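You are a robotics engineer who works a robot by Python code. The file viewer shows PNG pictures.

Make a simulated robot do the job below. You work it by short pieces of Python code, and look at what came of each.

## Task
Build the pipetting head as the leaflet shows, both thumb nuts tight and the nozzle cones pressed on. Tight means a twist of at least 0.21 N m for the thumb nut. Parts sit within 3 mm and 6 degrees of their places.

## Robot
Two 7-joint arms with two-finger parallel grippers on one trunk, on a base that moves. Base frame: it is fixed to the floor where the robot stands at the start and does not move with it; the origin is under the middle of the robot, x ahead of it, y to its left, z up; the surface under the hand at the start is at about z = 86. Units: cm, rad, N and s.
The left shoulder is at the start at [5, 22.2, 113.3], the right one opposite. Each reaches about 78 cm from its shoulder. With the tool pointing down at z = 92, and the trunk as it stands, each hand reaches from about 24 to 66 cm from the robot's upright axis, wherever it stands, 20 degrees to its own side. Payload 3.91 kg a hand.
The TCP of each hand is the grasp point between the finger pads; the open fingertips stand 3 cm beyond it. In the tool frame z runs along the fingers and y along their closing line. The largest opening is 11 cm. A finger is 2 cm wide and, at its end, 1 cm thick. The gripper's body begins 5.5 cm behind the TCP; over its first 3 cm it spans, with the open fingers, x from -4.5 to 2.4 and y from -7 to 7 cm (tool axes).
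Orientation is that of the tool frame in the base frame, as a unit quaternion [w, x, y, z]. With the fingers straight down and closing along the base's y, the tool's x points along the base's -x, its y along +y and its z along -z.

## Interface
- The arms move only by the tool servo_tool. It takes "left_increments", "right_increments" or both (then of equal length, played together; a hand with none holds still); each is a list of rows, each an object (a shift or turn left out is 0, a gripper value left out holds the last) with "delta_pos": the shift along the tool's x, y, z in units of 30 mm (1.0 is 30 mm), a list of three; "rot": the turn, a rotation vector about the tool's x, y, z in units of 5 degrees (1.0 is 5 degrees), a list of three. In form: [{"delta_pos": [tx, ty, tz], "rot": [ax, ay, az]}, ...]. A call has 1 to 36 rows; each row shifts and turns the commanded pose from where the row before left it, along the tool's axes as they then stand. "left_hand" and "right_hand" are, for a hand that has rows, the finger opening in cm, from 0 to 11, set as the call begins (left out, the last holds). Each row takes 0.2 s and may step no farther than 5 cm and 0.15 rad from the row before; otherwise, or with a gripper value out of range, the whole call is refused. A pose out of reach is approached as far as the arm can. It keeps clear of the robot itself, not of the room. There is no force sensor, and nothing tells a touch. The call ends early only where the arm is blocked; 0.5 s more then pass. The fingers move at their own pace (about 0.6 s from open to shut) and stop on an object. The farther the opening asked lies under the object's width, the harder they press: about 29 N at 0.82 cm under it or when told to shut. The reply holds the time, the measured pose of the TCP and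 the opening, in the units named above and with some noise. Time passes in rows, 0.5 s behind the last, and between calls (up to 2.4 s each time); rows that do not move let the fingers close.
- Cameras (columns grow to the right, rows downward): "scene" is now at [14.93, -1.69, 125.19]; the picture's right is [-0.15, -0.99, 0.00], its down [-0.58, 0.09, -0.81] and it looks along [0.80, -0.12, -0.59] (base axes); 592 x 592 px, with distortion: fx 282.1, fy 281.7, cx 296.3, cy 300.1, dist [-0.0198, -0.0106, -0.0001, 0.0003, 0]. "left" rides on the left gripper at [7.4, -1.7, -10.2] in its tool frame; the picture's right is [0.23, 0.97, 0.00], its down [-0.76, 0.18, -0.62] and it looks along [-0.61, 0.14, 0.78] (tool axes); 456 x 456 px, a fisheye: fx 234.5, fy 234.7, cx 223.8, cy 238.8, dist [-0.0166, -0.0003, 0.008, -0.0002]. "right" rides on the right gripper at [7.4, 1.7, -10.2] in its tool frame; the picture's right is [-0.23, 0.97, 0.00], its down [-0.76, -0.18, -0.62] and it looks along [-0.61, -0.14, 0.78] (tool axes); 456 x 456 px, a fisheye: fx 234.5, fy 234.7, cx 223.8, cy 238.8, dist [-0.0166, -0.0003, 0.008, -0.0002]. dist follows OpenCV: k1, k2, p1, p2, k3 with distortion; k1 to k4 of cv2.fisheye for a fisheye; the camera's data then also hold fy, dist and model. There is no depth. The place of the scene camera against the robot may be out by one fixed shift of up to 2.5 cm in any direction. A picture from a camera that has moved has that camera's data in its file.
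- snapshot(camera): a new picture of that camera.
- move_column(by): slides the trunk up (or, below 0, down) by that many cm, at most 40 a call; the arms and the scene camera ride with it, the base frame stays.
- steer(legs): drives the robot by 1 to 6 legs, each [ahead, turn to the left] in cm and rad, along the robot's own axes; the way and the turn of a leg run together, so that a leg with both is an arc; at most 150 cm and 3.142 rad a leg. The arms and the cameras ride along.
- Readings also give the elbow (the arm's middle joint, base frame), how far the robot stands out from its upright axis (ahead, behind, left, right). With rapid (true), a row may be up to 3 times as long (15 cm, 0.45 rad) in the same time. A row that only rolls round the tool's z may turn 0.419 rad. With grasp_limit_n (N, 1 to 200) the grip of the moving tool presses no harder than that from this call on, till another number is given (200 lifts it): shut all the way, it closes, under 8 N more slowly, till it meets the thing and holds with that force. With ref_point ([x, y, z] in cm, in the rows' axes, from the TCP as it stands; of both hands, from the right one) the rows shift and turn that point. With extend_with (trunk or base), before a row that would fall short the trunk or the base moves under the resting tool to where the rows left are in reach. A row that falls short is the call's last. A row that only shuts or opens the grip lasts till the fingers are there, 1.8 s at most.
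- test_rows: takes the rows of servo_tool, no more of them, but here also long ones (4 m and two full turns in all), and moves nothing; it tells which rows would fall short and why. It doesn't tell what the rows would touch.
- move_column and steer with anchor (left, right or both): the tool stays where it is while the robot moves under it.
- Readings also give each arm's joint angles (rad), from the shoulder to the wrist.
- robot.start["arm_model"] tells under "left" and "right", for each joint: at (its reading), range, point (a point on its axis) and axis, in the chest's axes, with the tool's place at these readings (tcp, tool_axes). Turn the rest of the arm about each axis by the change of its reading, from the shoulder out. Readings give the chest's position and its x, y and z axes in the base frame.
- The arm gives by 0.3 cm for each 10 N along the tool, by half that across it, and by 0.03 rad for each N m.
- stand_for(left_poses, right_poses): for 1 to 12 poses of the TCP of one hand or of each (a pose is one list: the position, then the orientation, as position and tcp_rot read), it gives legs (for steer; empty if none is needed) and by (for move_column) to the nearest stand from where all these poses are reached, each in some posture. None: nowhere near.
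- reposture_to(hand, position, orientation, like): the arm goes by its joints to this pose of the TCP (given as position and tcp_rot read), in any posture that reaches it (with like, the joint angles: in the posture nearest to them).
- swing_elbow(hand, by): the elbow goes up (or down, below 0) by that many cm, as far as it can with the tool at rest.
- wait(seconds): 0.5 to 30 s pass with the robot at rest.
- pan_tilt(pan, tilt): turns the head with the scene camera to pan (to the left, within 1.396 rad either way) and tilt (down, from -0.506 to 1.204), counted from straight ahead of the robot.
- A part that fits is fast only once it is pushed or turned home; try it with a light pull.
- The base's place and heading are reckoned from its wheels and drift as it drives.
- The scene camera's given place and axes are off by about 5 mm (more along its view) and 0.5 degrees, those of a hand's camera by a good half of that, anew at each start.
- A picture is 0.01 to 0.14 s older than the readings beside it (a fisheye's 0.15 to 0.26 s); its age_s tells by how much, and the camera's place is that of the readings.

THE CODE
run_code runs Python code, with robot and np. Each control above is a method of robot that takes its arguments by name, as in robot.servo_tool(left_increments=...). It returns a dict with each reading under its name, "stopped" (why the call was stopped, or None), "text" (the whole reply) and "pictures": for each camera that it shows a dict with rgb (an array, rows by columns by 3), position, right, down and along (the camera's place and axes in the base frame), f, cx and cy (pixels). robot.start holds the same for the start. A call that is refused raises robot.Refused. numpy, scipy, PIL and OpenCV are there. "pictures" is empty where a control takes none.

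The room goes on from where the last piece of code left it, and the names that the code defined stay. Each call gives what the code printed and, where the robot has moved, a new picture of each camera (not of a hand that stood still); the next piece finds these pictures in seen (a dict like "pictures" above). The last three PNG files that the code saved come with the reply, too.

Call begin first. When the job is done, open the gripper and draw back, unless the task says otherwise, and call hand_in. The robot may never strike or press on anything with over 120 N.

Request:
begin()

```text
The code runs in /workdir/runs/start0.
t: 0.0
left_position: [41.17, 24.19, 117.87]
left_tcp_rot: [0.0, -0.002, 1.0, 0.0]
left_grip_width: 10.99
left_joint angles: [2.08, 0.836, -1.477, 1.62, 1.967, -2.011, 0.89]
left_elbow: [23.33, 42.98, 123.98]
right_position: [32.64, -9.76, 118.67]
right_tcp_rot: [-0.001, -0.001, 1.0, 0.0]
right_grip_width: 10.99
right_joint angles: [1.969, 0.513, -1.176, 1.829, 2.107, -2.011, 1.51]
right_elbow: [29.58, -35.15, 124.36]
trunk travel left (down, up): [-37.5, 10.7]
robot x, y, heading: [-0.18, -0.13, -0.0]
stands out: [46.0, 29.3, 49.5, 41.8]
chest position: [-0.05, -0.08, 113.41]
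chest axes: [[1.0, 0.0, 0.0], [0.0, 1.0, 0.0], [0.0, 0.0, 1.0]]
head pan, tilt: [-0.154, 0.63]
at 0 s; pictures: scene, right, left
```

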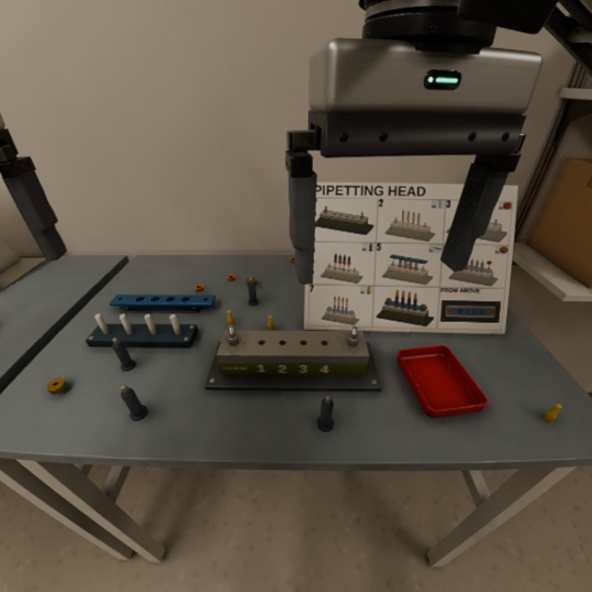

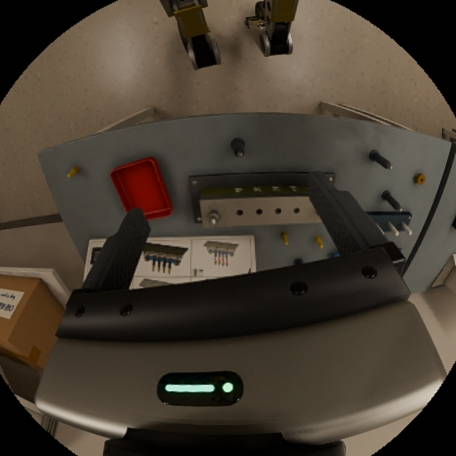

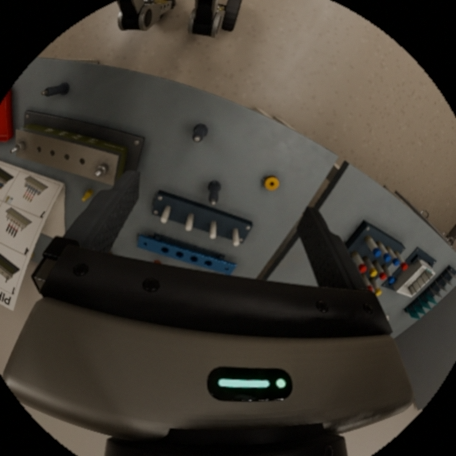

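```python
import numpy as np, cv2, time
from PIL import Image
print(robot.start.keys())
for k,v in robot.start.items():
    if k not in('pictures','text'): print(k,v)
for c,p in robot.start['pictures'].items():
    print(c,{k:(v if k!='rgb' else v.shape) for k,v in p.items()})
print([m for m in dir(robot) if not m.startswith('_')])
im=robot.start['pictures']['scene']['rgb']
Image.fromarray(im[170:450,0:592]).resize((592*3,280*3),Image.LANCZOS).save('a.png')
```

```text
dict_keys(['stopped', 'text', 't', 'left_position', 'left_tcp_rot', 'left_grip_width', 'left_joint angles', 'left_elbow', 'right_position', 'right_tcp_rot', 'right_grip_width', 'right_joint angles', 'right_elbow', 'trunk travel left (down, up)', 'robot x, y, heading', 'stands out', 'chest position', 'chest axes', 'head pan, tilt', 'pictures', 'arm_model'])
stopped None
t 0.0
left_position [41.17, 24.19, 117.87]
left_tcp_rot [0.0, -0.002, 1.0, 0.0]
left_grip_width 10.99
left_joint angles [2.08, 0.836, -1.477, 1.62, 1.967, -2.011, 0.89]
left_elbow [23.33, 42.98, 123.98]
right_position [32.64, -9.76, 118.67]
right_tcp_rot [-0.001, -0.001, 1.0, 0.0]
right_grip_width 10.99
right_joint angles [1.969, 0.513, -1.176, 1.829, 2.107, -2.011, 1.51]
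right_elbow [29.58, -35.15, 124.36]
trunk travel left (down, up) [-37.5, 10.7]
robot x, y, heading [-0.18, -0.13, -0.0]
stands out [46.0, 29.3, 49.5, 41.8]
chest position [-0.05, -0.08, 113.41]
chest axes [[1.0, 0.0, 0.0], [0.0, 1.0, 0.0], [0.0, 0.0, 1.0]]
head pan, tilt [-0.154, 0.63]
arm_model {'left': {'at': [2.08096, 0.83671, -1.47742, 1.62036, 1.96664, -2.0101, 0.89064], 'range': [[-1.15192, 2.96706], [-0.40143, 2.56563], [-2.56563, 2.56563], [0.03491, 2.51327], [-2.86234, 2.86234], [-2.00713, 2.00713], [-3.00197, 3.00197]], 'point': [[5.0, 15.78, 0.0], [5.0, 22.22, 0.0], [10.22, 28.85, 2.92], [23.6, 42.98, 10.62], [30.08, 37.92, 15.24], [41.24, 24.16, 23.57], [41.24, 24.15, 18.07]], 'axis': [[0.0, -1.0, 0.0], [-0.4882, 0.0, 0.8727], [-0.5846, -0.7424, -0.3271], [0.5465, -0.0625, -0.8351], [-0.5698, 0.703, -0.4255], [-0.7769, -0.6296, 0.0003], [0.0, 0.0004, 1.0]], 'slides': [False, False, False, False, False, False, False], 'tcp': [41.24, 24.15, 4.57], 'tool_axes': [[-1.0, -0.0009, 0.0], [-0.0009, 1.0, -0.0004], [0.0, -0.0004, -1.0]]}, 'right': {'at': [1.96856, 0.5133, -1.17688, 1.82945, 2.10731, -2.00992, 1.50954], 'range': [[-1.15192, 2.96706], [-0.40143, 2.56563], [-2.56563, 2.56563], [0.03491, 2.51327], [-2.86234, 2.86234], [-2.00713, 2.00713], [-3.00197, 3.00197]], 'point': [[5.0, -15.78, 0.0], [5.0, -22.22, 0.0], [12.17, -26.61, 3.01], [29.44, -35.23, 11.1], [31.64, -27.44, 15.95], [32.71, -9.75, 24.28], [32.71, -9.75, 18.78]], 'axis': [[0.0, -1.0, 0.0], [0.3874, 0.0, -0.9219], [0.8031, -0.4911, 0.3375], [-0.5315, -0.3344, 0.7783], [0.0549, 0.9033, 0.4256], [0.9982, -0.0602, -0.001], [-0.0009, 0.0004, -1.0]], 'slides': [False, False, False, False, False, False, False], 'tcp': [32.69, -9.74, 5.28], 'tool_axes': [[-1.0, -0.001, 0.0009], [-0.001, 1.0, 0.0004], [-0.0009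, 0.0004, -1.0]]}}
scene {'position': array([ 14.93,  -1.69, 125.19]), 'right': array([-0.1522, -0.9884,  0.    ]), 'down': array([-0.5819,  0.0896, -0.8083]), 'along': array([ 0.7989, -0.123 , -0.5887]), 'f': 282.1, 'cx': 296.3, 'cy': 300.1, 'fy': 281.7, 'dist': array([-0.0198, -0.0106, -0.0001,  0.0003,  0.    ]), 'model': 'radial', 'age_s': 0.079, 'rgb': (592, 592, 3)}
right {'position': array([ 25.42,  -8.04, 128.8 ]), 'right': array([ 2.263e-01,  9.741e-01, -1.000e-04]), 'down': array([ 0.7627, -0.1771,  0.6221]), 'along': array([ 0.6059, -0.1408, -0.7829]), 'f': 234.5, 'cx': 223.8, 'cy': 238.8, 'fy': 234.7, 'dist': array([-0.0166, -0.0003,  0.008 , -0.0002]), 'model': 'fisheye', 'age_s': 0.201, 'rgb': (456, 456, 3)}
left {'position': array([ 33.9 ,  22.52, 128.25]), 'right': array([-2.288e-01,  9.734e-01, -6.000e-04]), 'down': array([0.7617, 0.1794, 0.6226]), 'along': array([ 0.6063,  0.142 , -0.7825]), 'f': 234.5, 'cx': 223.8, 'cy': 238.8, 'fy': 234.7, 'dist': array([-0.0166, -0.0003,  0.008 , -0.0002]), 'model': 'fisheye', 'age_s': 0.231, 'rgb': (456, 456, 3)}
['Refused', 'start']
at 0 s; pictures: a.png
```

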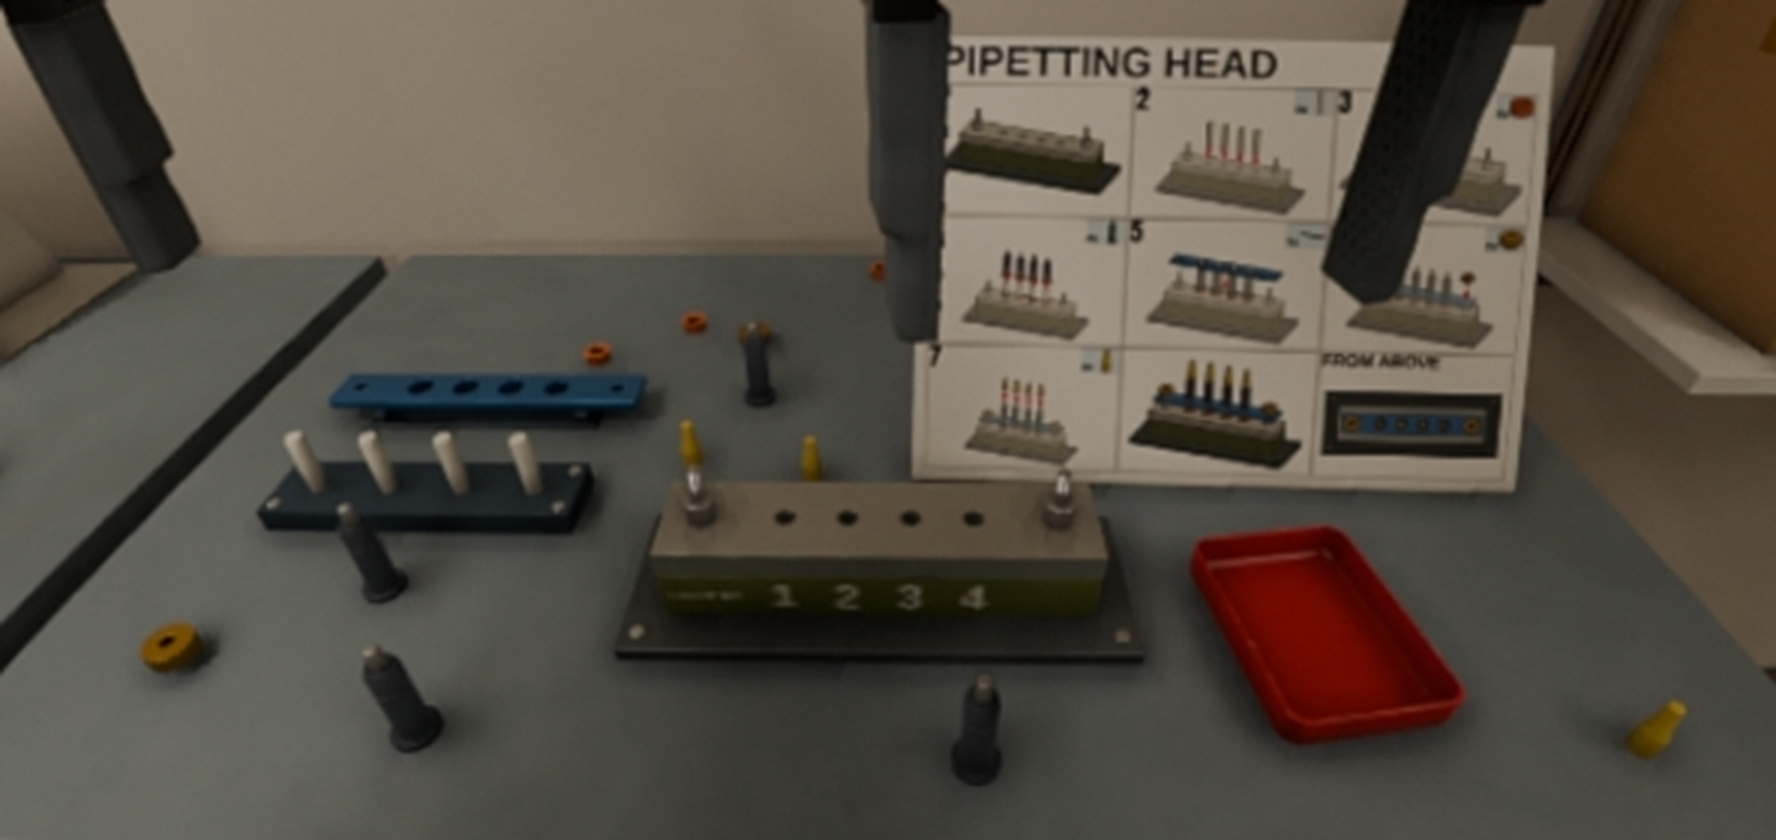

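```python
lib = r'''
import numpy as np, cv2, time, pickle
from PIL import Image
from scipy.spatial.transform import Rotation as Rot
np.set_printoptions(precision=3,suppress=True,linewidth=160)
def q2R(q): return Rot.from_quat([q[1],q[2],q[3],q[0]]).as_matrix()
def R2q(R):
    q=Rot.from_matrix(R).as_quat(); return [float(q[3]),float(q[0]),float(q[1]),float(q[2])]
def camR(p):
    M=np.array([p['right'],p['down'],p['along']]).T
    U,_,Vt=np.linalg.svd(M); return U@Vt
def Kof(p): return np.array([[p['f'],0,p['cx']],[0,p['fy'],p['cy']],[0,0,1.]])
def projc(p,Pc):
    Pc=np.atleast_2d(Pc).astype(float); d=p['dist']
    if p['model']=='fisheye':
        r=np.hypot(Pc[:,0],Pc[:,1])+1e-12; th=np.arctan2(r,Pc[:,2])
        td=th*(1+d[0]*th**2+d[1]*th**4+d[2]*th**6+d[3]*th**8)
        return np.c_[p['f']*td*Pc[:,0]/r+p['cx'],p['fy']*td*Pc[:,1]/r+p['cy']]
    z=np.maximum(Pc[:,2],1e-6)
    x=Pc[:,0]/z;y=Pc[:,1]/z;r2=x*x+y*y
    k=1+d[0]*r2+d[1]*r2**2+d[4]*r2**3
    xd=x*k+2*d[2]*x*y+d[3]*(r2+2*x*x); yd=y*k+d[2]*(r2+2*y*y)+2*d[3]*x*y
    o=np.c_[p['f']*xd+p['cx'],p['fy']*yd+p['cy']]
    o[r2>4]=-1000
    return o
def proj(p,P):
    return projc(p,(np.atleast_2d(P)-p['position'])@camR(p))
def rayc(p,uv):
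    uv=np.atleast_2d(uv).astype(float); d=p['dist']
    x=(uv[:,0]-p['cx'])/p['f'];y=(uv[:,1]-p['cy'])/p['fy']
    if p['model']=='fisheye':
        td=np.hypot(x,y)+1e-12; th=td.copy()
        for _ in range(20): th=td/(1+d[0]*th**2+d[1]*th**4+d[2]*th**6+d[3]*th**8)
        return np.c_[np.sin(th)*x/td,np.sin(th)*y/td,np.cos(th)]
    n=cv2.undistortPoints(uv.reshape(-1,1,2),Kof(p),np.array(d)).reshape(-1,2)
    v=np.c_[n,np.ones(len(n))]; return v/np.linalg.norm(v,axis=1)[:,None]
def ray(p,uv): return rayc(p,uv)@camR(p).T
def onz(p,uv,z):
    r=ray(p,uv); t=(z-p['position'][2])/r[:,2]; return p['position']+r*t[:,None]
def tri(obs):
    A=np.zeros((3,3));b=np.zeros(3);L=[]
    for p,uv in obs:
        r=ray(p,uv)[0];M=np.eye(3)-np.outer(r,r);A+=M;b+=M@p['position'];L.append((M,p['position']))
    X=np.linalg.solve(A,b); return X,np.array([np.linalg.norm(M@(X-c)) for M,c in L])
def bright(im,g=0.75):
    return (255*(im/255.)**g).astype(np.uint8)
def crop(p,u0,v0,u1,v1,s,name=None,g=0.8,grid=0):
    im=p['rgb'] if isinstance(p,dict) else p
    W=int((u1-u0)*s);H=int((v1-v0)*s)
    M=np.array([[1/s,0,u0],[0,1/s,v0]],float)
    o=bright(cv2.warpAffine(im,M,(W,H),flags=cv2.INTER_CUBIC|cv2.WARP_INVERSE_MAP),g)
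    if grid:
        for u in range(int(np.ceil(u0/grid))*grid,int(u1),grid):
            cv2.line(o,(int((u-u0)*s),0),(int((u-u0)*s),8),(0,255,0),1);cv2.putText(o,str(u),(int((u-u0)*s)+2,18),0,0.4,(0,255,0),1)
        for v in range(int(np.ceil(v0/grid))*grid,int(v1),grid):
            cv2.line(o,(0,int((v-v0)*s)),(8,int((v-v0)*s)),(0,255,0),1);cv2.putText(o,str(v),(10,int((v-v0)*s)+4),0,0.4,(0,255,0),1)
    if name: Image.fromarray(o).save(name)
    return o
def plane(p,o,ex,ey,w,h,s):
    gx,gy=np.meshgrid(np.arange(int(w*s))/s,np.arange(int(h*s))/s)
    P=np.array(o)+gx.reshape(-1,1)*np.array(ex)+gy.reshape(-1,1)*np.array(ey)
    uv=proj(p,P).astype(np.float32).reshape(gx.shape+(2,))
    return cv2.remap(p['rgb'],uv[...,0],uv[...,1],cv2.INTER_CUBIC)
def ortho(p,x0,x1,y0,y1,z,s,name=None,grid=5,g=0.75):
    o=bright(plane(p,[x1,y1,z],[0,-1,0],[-1,0,0],y1-y0,x1-x0,s),g)
    if grid:
        for x in np.arange(np.ceil(x0/grid)*grid,x1,grid):
            v=int((x1-x)*s);cv2.line(o,(0,v),(10,v),(0,255,0),1);cv2.putText(o,'%g'%x,(12,v+4),0,0.4,(0,255,0),1)
            for y in np.arange(np.ceil(y0/grid)*grid,y1,grid): cv2.circle(o,(int((y1-y)*s),v),1,(0,255,0),-1)
        for y in np.arange(np.ceil(y0/grid)*grid,y1,grid):
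            u=int((y1-y)*s);cv2.line(o,(u,0),(u,10),(0,255,0),1);cv2.putText(o,'%g'%y,(u+2,22),0,0.4,(0,255,0),1)
    if name: Image.fromarray(o).save(name)
    return o
def save(im,name): Image.fromarray(im).save(name)
R0=np.array([[-1,0,0],[0,1,0],[0,0,-1.]])
def Rz(d): return Rot.from_euler('z',d,degrees=True).as_matrix()
def Ry(d): return Rot.from_euler('y',d,degrees=True).as_matrix()
def Rx(d): return Rot.from_euler('x',d,degrees=True).as_matrix()
def Rd(yaw=0,pitch=0): return Rz(yaw)@Ry(-pitch)@R0   # pitch>0: fingers lean forward
'''
open('lib.py','w').write(lib); exec(lib)
S0=robot.start['pictures']
sc=S0['scene']
for n,uv in dict(leafBL=(305,329),leafBR=(505,334),baseFL=(206,388),baseFR=(381,389),nut=(57,387),bar1=(138,414),bar2=(326,425),cone=(550,416),tabFL=(0,457),tabFR=(592,465),tabBL=(135,256)).items():
    print(n,onz(sc,uv,86))
print(tri([(sc,(57,385)),(S0['left'],(271,183)),(S0['right'],(420,179))]))
print(tri([(sc,(297,343)),(S0['left'],(67,156.5)),(S0['right'],(259,211))]))
ortho(sc,20,85,-50,45,86,12,'a.png')
```

```text
leafBL [[ 57.785 -10.109  86.   ]]
leafBR [[ 49.907 -50.365  86.   ]]
baseFL [[45.895  8.687 86.   ]]
baseFR [[ 41.306 -19.897  86.   ]]
nut [[49.597 33.844 86.   ]]
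bar1 [[42.501 18.573 86.   ]]
bar2 [[36.557 -9.438 86.   ]]
cone [[ 32.178 -43.834  86.   ]]
tabFL [[37.844 36.282 86.   ]]
tabFR [[ 24.507 -43.624  86.   ]]
tabBL [[98.101 35.117 86.   ]]
(array([50.813, 35.918, 85.705]), array([1.188, 0.269, 0.955]))
(array([51.809, -6.971, 87.742]), array([0.649, 0.361, 0.314]))
at 0 s; pictures: a.png
```

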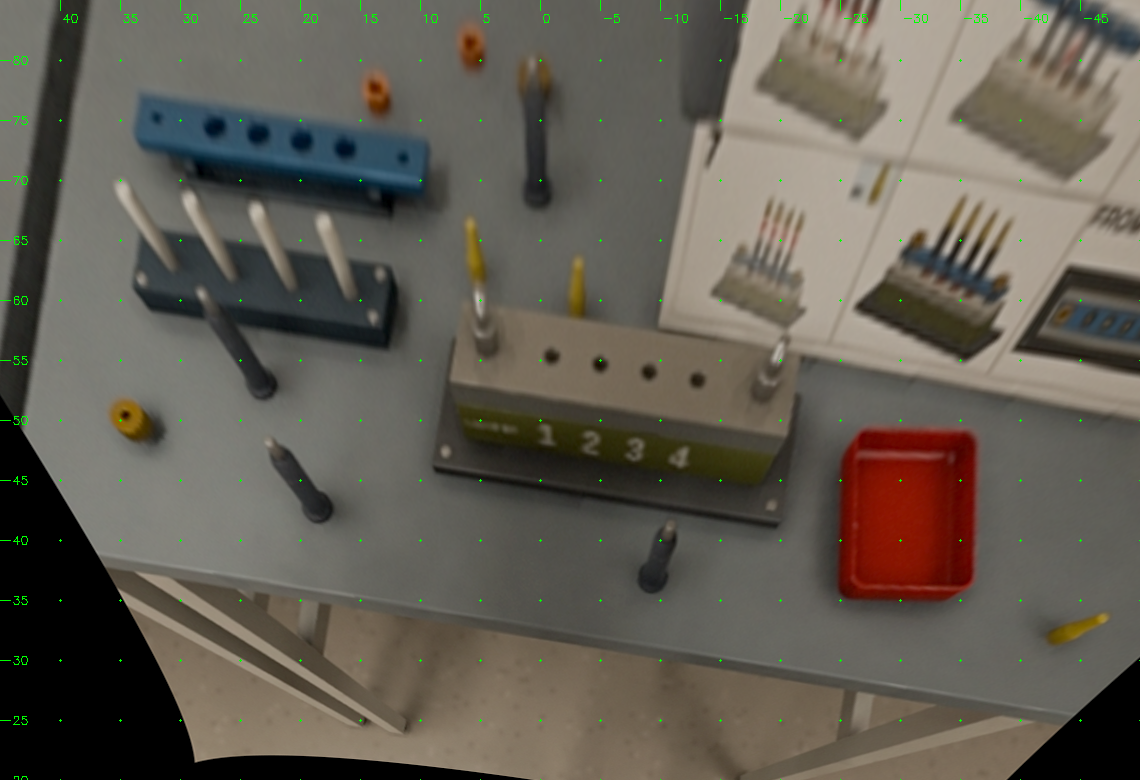

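```python
lib2 = r'''
ST={'r':robot.start}
LOG=[]
def upd(r):
    ST['r']=r
    if r.get('stopped'): print('STOPPED:',r['stopped'])
    return r
def pose(h,r=None):
    r=r or ST['r']; return np.array(r[h+'_position'],float),q2R(r[h+'_tcp_rot'])
def mkrows(p,R,wps,step=3.0,astep=0.12):
    rows=[]
    for wp in wps:
        p1=np.array(wp[0],float);R1=wp[1] if wp[1] is not None else R
        st=wp[2] if len(wp)>2 else step
        rv=Rot.from_matrix(R.T@R1).as_rotvec()
        n=max(1,int(np.ceil(max(np.linalg.norm(p1-p)/st,np.linalg.norm(rv)/astep)-1e-9)))
        dp=(p1-p)/n;dR=Rot.from_rotvec(rv/n).as_matrix()
        for i in range(n):
            rows.append({'delta_pos':[float(x) for x in R.T@dp/3.],'rot':[float(x) for x in np.degrees(rv/n)/5.]})
            R=R@dR
        p=p1;R=R1
    return rows,p,R
def test(h,wps):
    p,R=pose(h);rows,_,_=mkrows(p,R,wps,step=20,astep=0.6)
    r=robot.test_rows(**{h+'_increments':rows});print(r['text']);return r
def show(h):
    p,R=pose(h);r=ST['r'];print(h,p,'ypr',Rot.from_matrix(R@R0.T).as_euler('ZYX',degrees=True).round(2),'w',r[h+'_grip_width'],'q',r[h+'_joint angles'],'elb',r[h+'_elbow'],'t',r['t'])
def go(h,wps,grip=None,step=3.0,astep=0.12,quiet=False,**kw):
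    p,R=pose(h);rows,p1,R1=mkrows(p,R,wps,step,astep)
    for i in range(0,len(rows),36):
        a={h+'_increments':rows[i:i+36]}
        if grip is not None:a[h+'_hand']=grip
        r=upd(robot.servo_tool(**a,**kw))
        if r.get('stopped'):break
    if not quiet:
        show(h);print('  err',pose(h)[0]-p1,np.degrees(Rot.from_matrix(pose(h)[1]@R1.T).as_rotvec()))
    return r
def snap(c):
    r=robot.snapshot(camera=c);return r['pictures'][c]
'''
open('lib2.py','w').write(lib2); exec(lib2)
test('right',[([27,-38,116],Rd(0))])
r=go('right',[([27,-38,116],Rd(0))])
print(r['text']);print(r['pictures'].keys())
```

```text
right hand would fall short: row 2 (row 2: joint 1, 6 at its end (1 is at the shoulder); short by 3.3 cm and 0.0 rad; another posture of the arm reaches the last pose; with extend_with the robot looks for a place from which the rows are in reach)
right [ 27.79 -34.37 116.06] ypr [ 0.11 -0.    0.23] w 10.99 q [2.965, 1.314, -2.281, 2.046, 2.159, -2.011, 0.744] elb [7.8, -50.65, 122.02] t 2.3
  err [0.79 3.63 0.06] [0.229 0.    0.115]
t: 2.3
left_position: [41.19, 24.22, 117.82]
left_tcp_rot: [0.0, -0.002, 1.0, 0.0]
left_grip_width: 10.99
left_joint angles: [2.084, 0.834, -1.477, 1.616, 1.967, -2.014, 0.89]
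left_elbow: [23.81, 42.7, 123.77]
right_position: [27.79, -34.37, 116.06]
right_tcp_rot: [0.0, -0.001, 1.0, 0.002]
right_grip_width: 10.99
right_joint angles: [2.965, 1.314, -2.281, 2.046, 2.159, -2.011, 0.744]
right_elbow: [7.8, -50.65, 122.02]
right hand out of reach, approached as far as the arm can: row 9 (row 9: joint 1, 6 at its end (1 is at the shoulder); short by 0.5 cm and 0.0 rad)
right joints allow a turn about the tool's z of: [2.269, -3.665]
trunk travel left (down, up): [-37.5, 10.7]
robot x, y, heading: [-0.18, -0.13, -0.0]
stands out: [46.1, 29.3, 49.5, 57.4]
chest position: [-0.03, -0.01, 113.18]
chest axes: [[1.0, 0.0, -0.0001], [0.0, 1.0, -0.0002], [0.0001, 0.0002, 1.0]]
head pan, tilt: [-0.154, 0.63]
dict_keys([])
at 2 s; pictures: scene, right
```

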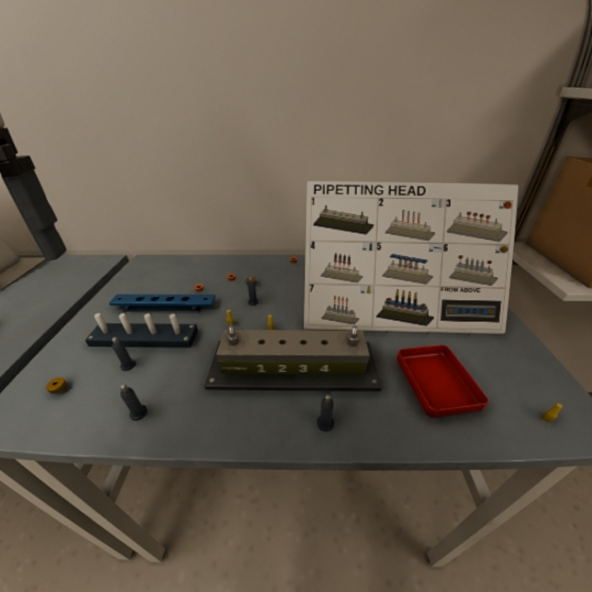

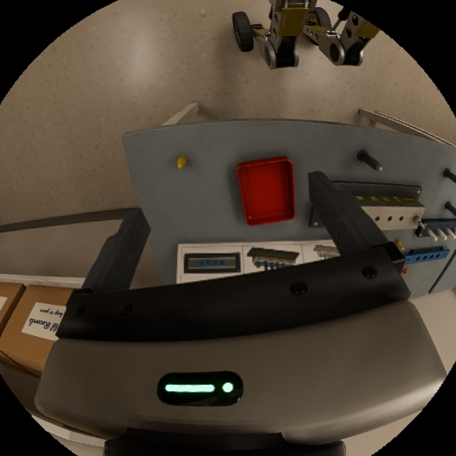

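```python
lib3=r'''
AM=robot.start['arm_model']
def fk(h,q,chest=None,full=False):
    m=AM[h];R=np.eye(3);t=np.zeros(3);pts=[];axs=[]
    for i in range(7):
        a=np.array(m['axis'][i]);a=a/np.linalg.norm(a);p=np.array(m['point'][i])
        pts.append(R@p+t);axs.append(R@a)
        Ri=Rot.from_rotvec(a*(q[i]-m['at'][i])).as_matrix()
        t=t+R@(p-Ri@p);R=R@Ri
    P=R@np.array(m['tcp'])+t;RR=R@np.array(m['tool_axes']).T
    if chest is None: chest=(np.array(ST['r']['chest position']),np.array(ST['r']['chest axes']).T)
    c,C=chest
    if full: return C@P+c,C@RR,np.array(pts)@C.T+c,np.array(axs)@C.T
    return C@P+c,C@RR
'''
open('lib3.py','w').write(lib3); exec(lib3)
print(fk('right',ST['r']['right_joint angles']))
from scipy.optimize import least_squares
sc=seen['scene']
uv=np.array([[304.5,329],[505.5,334],[518,185],[306.5,181]])
def cor(x):
    o=np.array([x[0],x[1],86]);ex=Rz(x[2])@[0,-1,0];ey=Rz(x[2])@Ry(x[3])@[0,0,1]
    return np.array([o,o+ex*x[4],o+ex*x[4]+ey*x[5],o+ey*x[5]])
s=least_squares(lambda x:(proj(sc,cor(x))-uv).ravel(),[57,-10,-9,20,40,30]);print(s.x,s.fun,cor(s.x))
LC=cor(s.x)
crop(sc,295,170,530,345,6,'a.png')
```

```text
(array([ 27.734, -34.472, 116.098]), array([[-1.   , -0.003, -0.002],
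       [-0.003,  1.   ,  0.001],
       [ 0.002,  0.001, -1.   ]]))
[ 57.504  -9.819 -10.772  30.295  41.198  29.516] [-0.569  0.315  0.007 -0.325 -0.003  0.065  0.535 -0.054] [[ 57.504  -9.819  86.   ]
 [ 49.804 -50.291  86.   ]
 [ 64.431 -53.074 111.486]
 [ 72.132 -12.602 111.486]]
at 2 s; pictures: a.png
```

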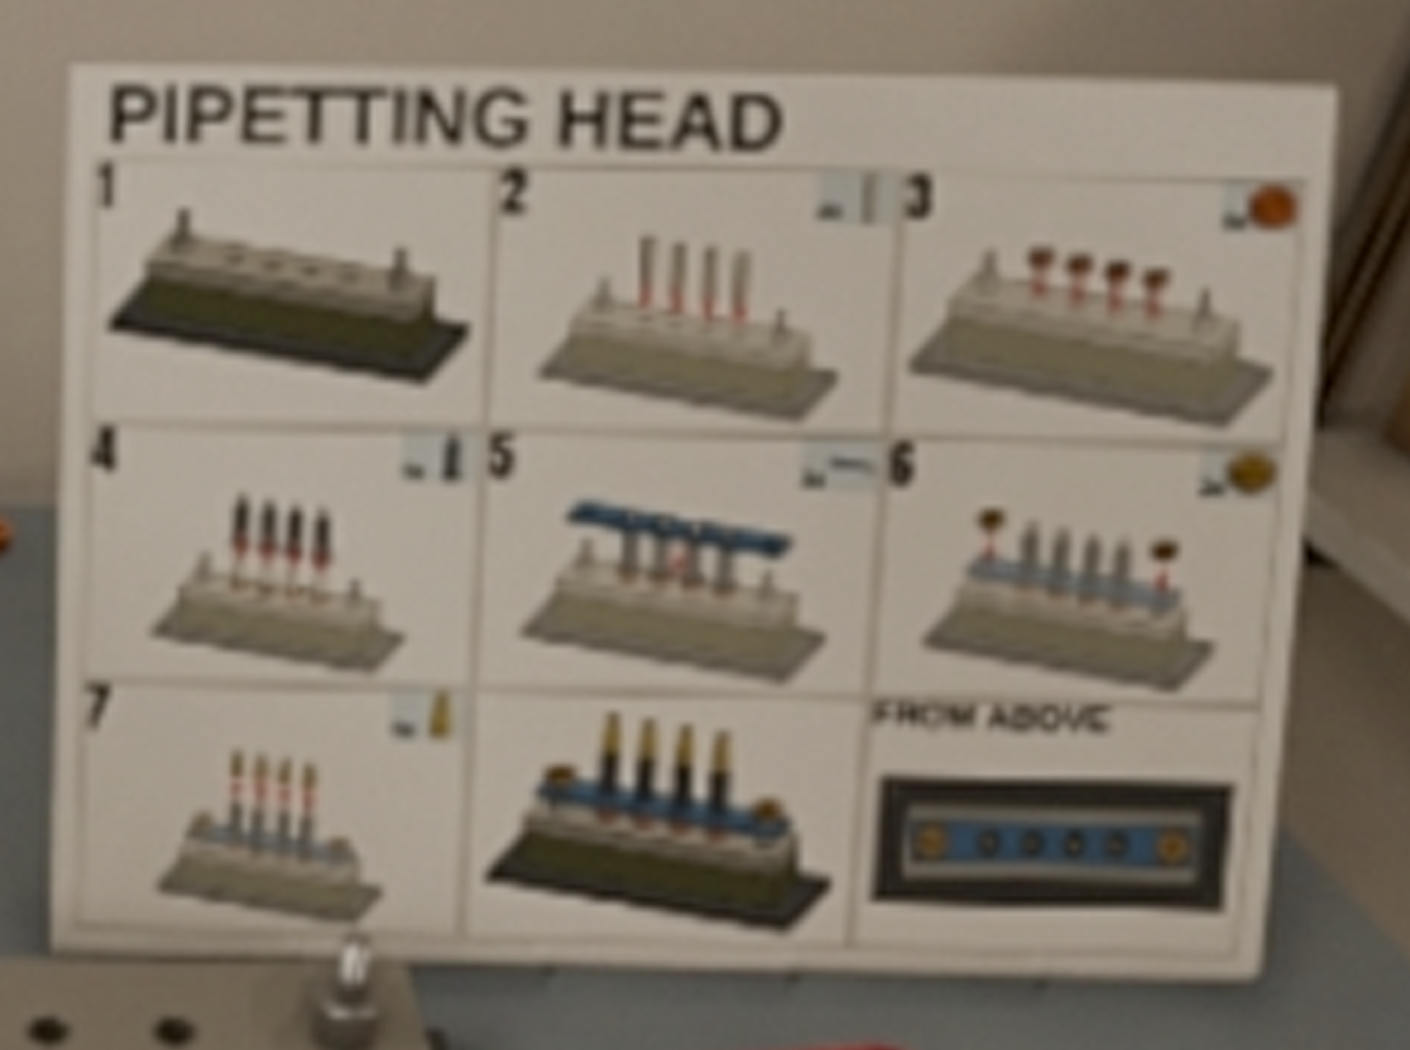

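```python
w=[([40,-31,113],Rd(-5,25)),([53,-31,112],Rd(-5,52))]
test('right',w)
r=go('right',w)
p=snap('right');LP=[p]
ex=(LC[1]-LC[0]);ex/=np.linalg.norm(ex);ey=(LC[0]-LC[3]);ey/=np.linalg.norm(ey)
save(bright(plane(p,LC[3]-3*ex-3*ey,ex,ey,47,36,30)),'a.png')
```

```text
every row is in reach
right [ 52.86 -31.12 112.38] ypr [ -4.73 -52.01  -0.5 ] w 10.99 q [2.334, 1.129, -2.112, 1.979, 1.155, -1.056, 1.054] elb [16.07, -48.64, 122.38] t 4.8
  err [-0.14 -0.12  0.38] [-0.307  0.012 -0.123]
at 5 s; pictures: scene, right, a.png
```

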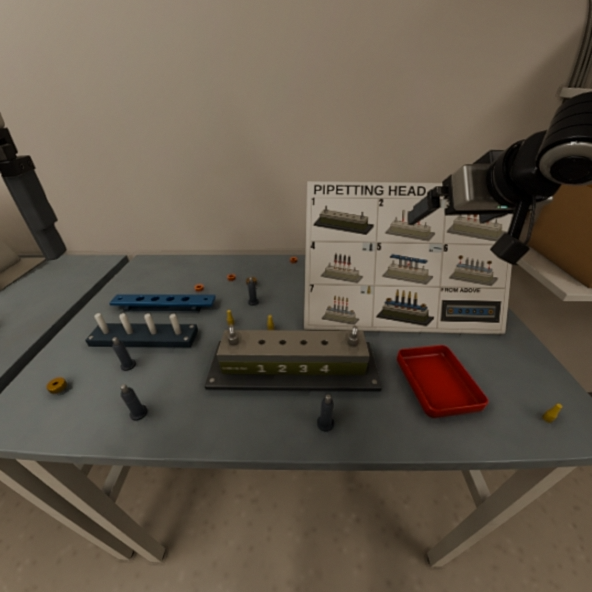

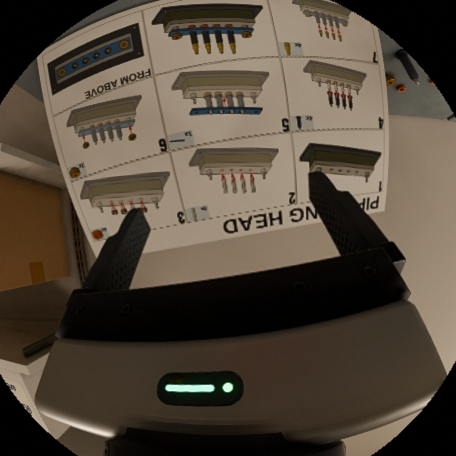

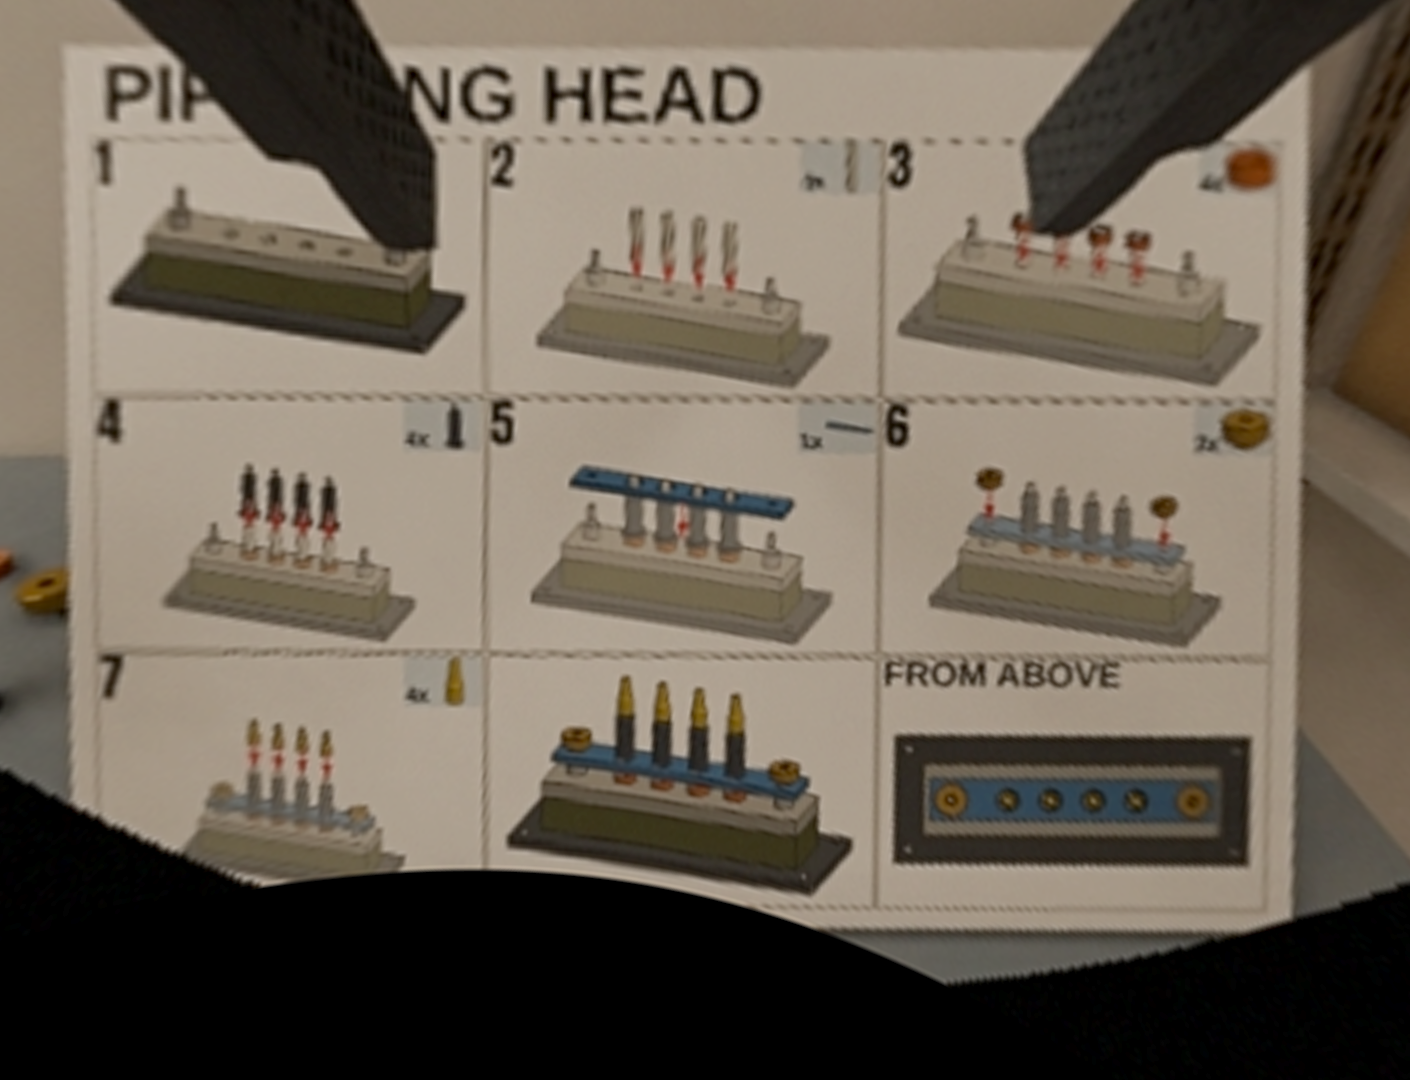

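```python
r=go('right',[([40,-36,112],Rd(-5,20))])
r=upd(robot.move_column(by=9));print(r['text'])
w=[([58,15,118],Rd(-10,15)),([68,8,116],Rd(-25,30))]
test('left',w)
r=go('left',w)
p=snap('left');SV=[p]
crop(np.ascontiguousarray(p['rgb'][::-1,::-1]),0,150,456,456,3,'a.png')
```

```text
right [ 39.94 -36.01 111.82] ypr [ -5.2  -20.15   0.46] w 10.99 q [2.524, 1.332, -2.056, 1.983, 1.716, -1.623, 0.705] elb [10.56, -50.68, 119.95] t 6.3
  err [-0.06 -0.01 -0.18] [ 0.416 -0.187 -0.045]
t: 7.9
left_position: [41.35, 24.06, 126.65]
left_tcp_rot: [0.0, -0.002, 1.0, 0.0]
left_grip_width: 10.99
left_joint angles: [2.08, 0.838, -1.477, 1.62, 1.965, -2.011, 0.89]
left_elbow: [23.49, 42.97, 133.02]
right_position: [39.91, -36.06, 120.85]
right_tcp_rot: [0.175, 0.046, 0.984, -0.005]
right_grip_width: 10.99
right_joint angles: [2.545, 1.328, -2.082, 1.981, 1.717, -1.62, 0.705]
right_elbow: [11.06, -50.63, 129.22]
trunk travel left (down, up): [-46.5, 1.7]
robot x, y, heading: [-0.18, -0.13, -0.0]
stands out: [46.1, 29.3, 49.5, 57.3]
chest position: [0.0, -0.06, 122.14]
chest axes: [[1.0, 0.0, -0.0002], [0.0, 1.0, 0.0], [0.0002, 0.0, 1.0]]
head pan, tilt: [-0.154, 0.63]
every row is in reach
left [ 67.94   8.08 116.25] ypr [-25.22 -30.12   0.33] w 10.99 q [1.761, 0.175, -1.564, 0.723, 1.6, -1.215, 0.122] elb [34.21, 25.2, 127.72] t 11.0
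  err [-0.06  0.08  0.25] [ 0.207 -0.227 -0.059]
at 11 s; pictures: scene, right, left, a.png
```

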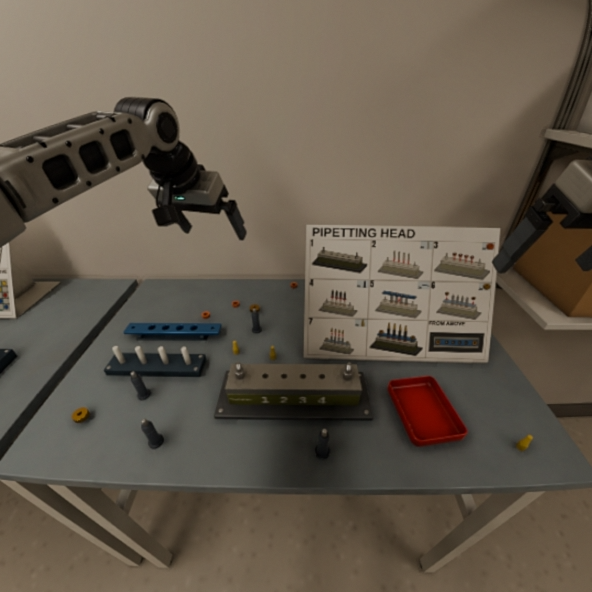

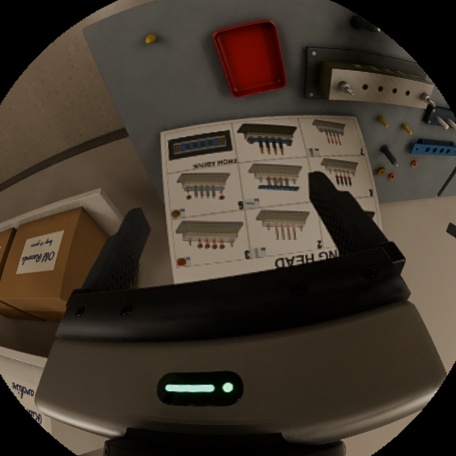

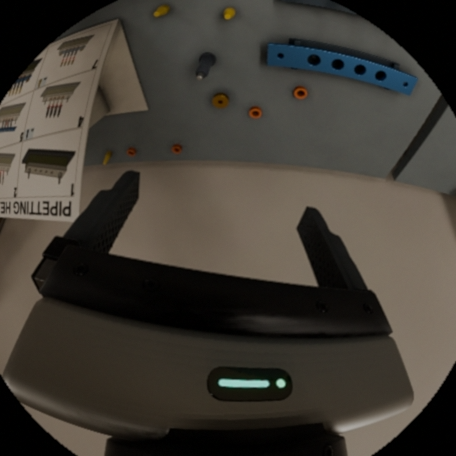

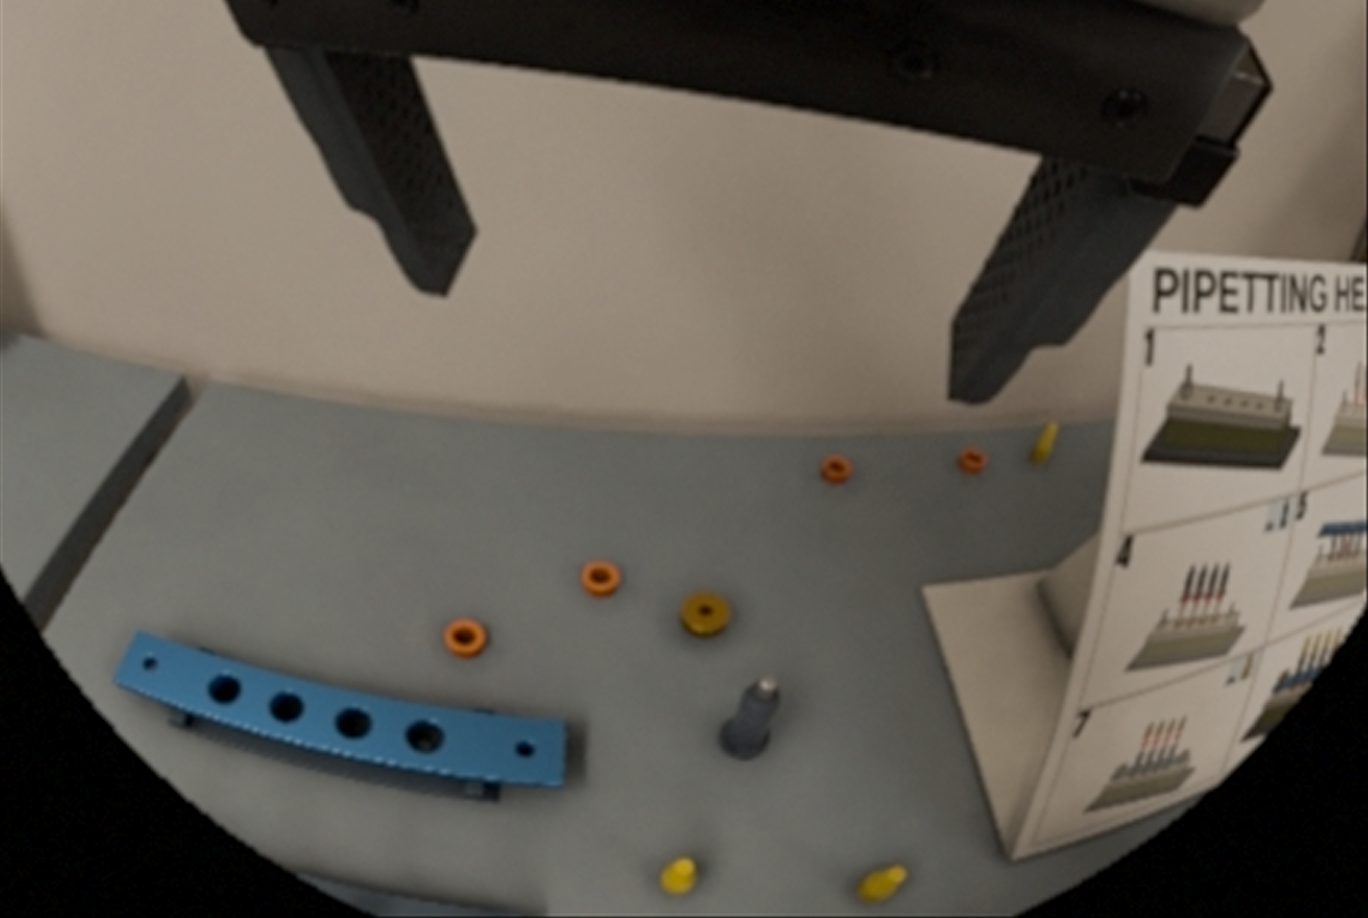

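```python
p=seen['left']
def f(u,v): return (455-u/3,455-(150+v/3))
for n,uv in dict(ringA=(465,638),ringB=(600,578),ringC=(836,468),ringD=(972,461),coneD=(1042,456),nutB=(706,614),barD=(745,738),coneA=(678,880),coneB=(876,888),leafBL=(1015,857),leafback=(924,586),tabBL=(212,381),tabB=(900,435),tabB2=(1100,421)).items():
    print(n,onz(p,f(*uv),86.3 if n[:4] in('ring','nutB') else 86))
ortho(p,50,105,-35,40,86,14,'a.png')
ortho(seen['scene'],20,105,-55,45,86,11,'b.png')
```

```text
ringA [[78.494 15.09  86.3  ]]
ringB [[82.478  6.905 86.3  ]]
ringC [[ 89.81  -11.636  86.3  ]]
ringD [[ 87.877 -23.151  86.3  ]]
coneD [[ 86.809 -30.326  86.   ]]
nutB [[78.933  1.243 86.3  ]]
barD [[70.494  1.299 86.   ]]
coneA [[63.299  6.516 86.   ]]
coneB [[60.228 -2.129 86.   ]]
leafBL [[58.776 -9.432 86.   ]]
leafback [[ 77.843 -13.145  86.   ]]
tabBL [[101.892  37.492  86.   ]]
tabB [[ 92.63  -18.829  86.   ]]
tabB2 [[ 89.087 -40.027  86.   ]]
at 11 s; pictures: a.png, b.png
```

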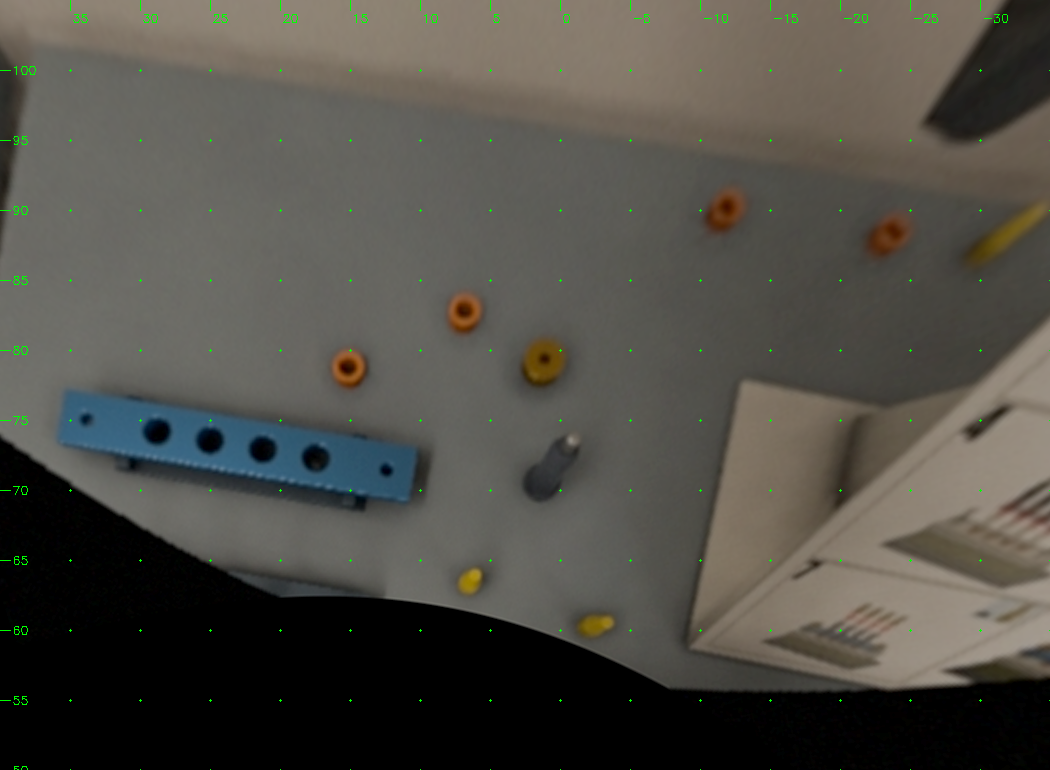

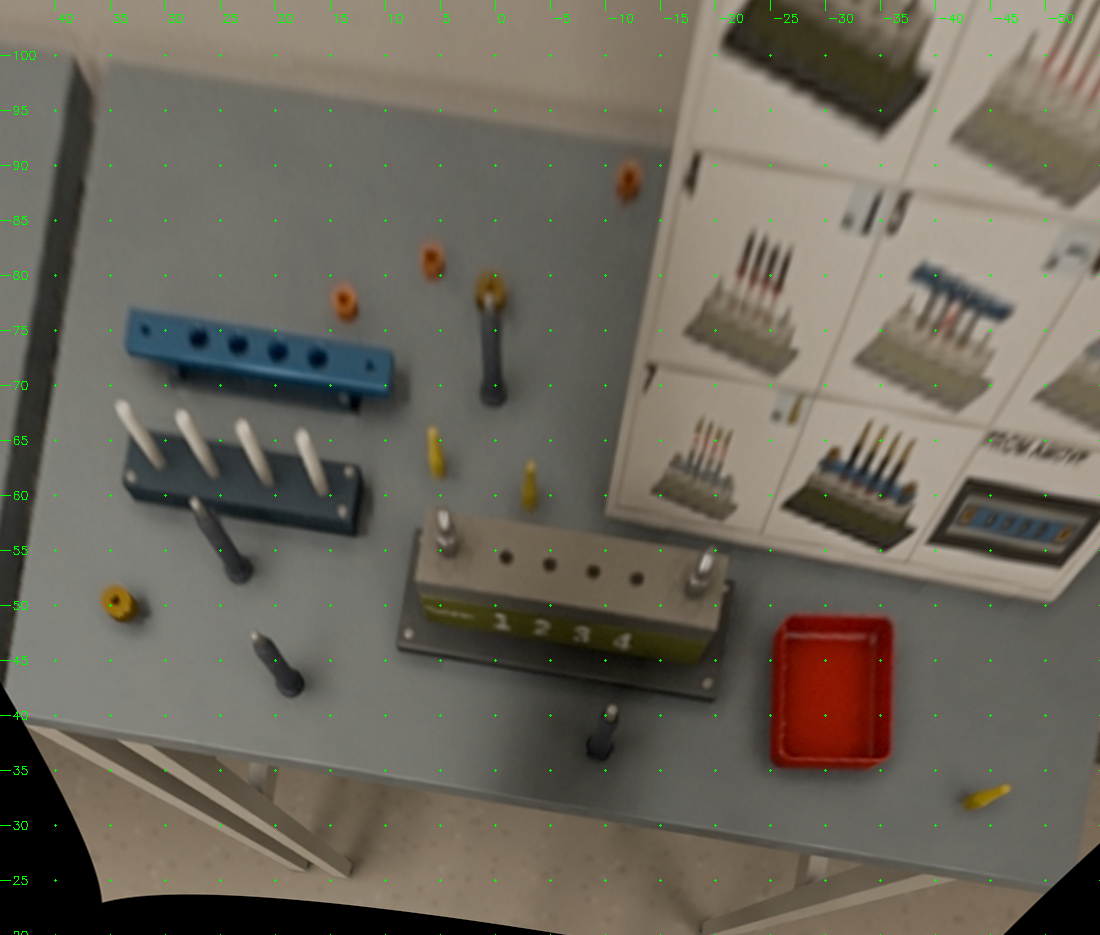

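```python
r=go('left',[([45,25,120],Rd(0,5))])
r=go('right',[([35,-25,120],Rd(0,5))])
ims=[];PAN=[]
for pan,tilt in [(-0.9,0.6),(0.8,0.6),(-0.1,1.2),(-1.2,1.0)]:
    upd(robot.pan_tilt(pan=pan,tilt=tilt));p=snap('scene');PAN.append(p);ims.append(bright(p['rgb']))
save(np.vstack([np.hstack(ims[:2]),np.hstack(ims[2:])]),'a.png')
upd(robot.pan_tilt(pan=-0.15,tilt=0.75));
```

```text
left [ 44.74  24.99 119.96] ypr [-0.33 -4.82 -0.45] w 10.99 q [2.025, 0.897, -1.625, 1.693, 1.834, -1.768, 0.812] elb [23.31, 44.33, 130.6] t 13.4
  err [-0.26 -0.01 -0.04] [-0.443  0.185 -0.363]
right [ 34.78 -24.79 120.11] ypr [ 0.26 -5.04 -0.58] w 10.99 q [2.489, 1.049, -2.023, 2.091, 2.046, -1.641, 0.96] elb [15.87, -47.17, 135.01] t 14.8
  err [-0.22  0.21  0.11] [-0.582 -0.044  0.204]
at 23 s; pictures: scene, right, left, a.png
```

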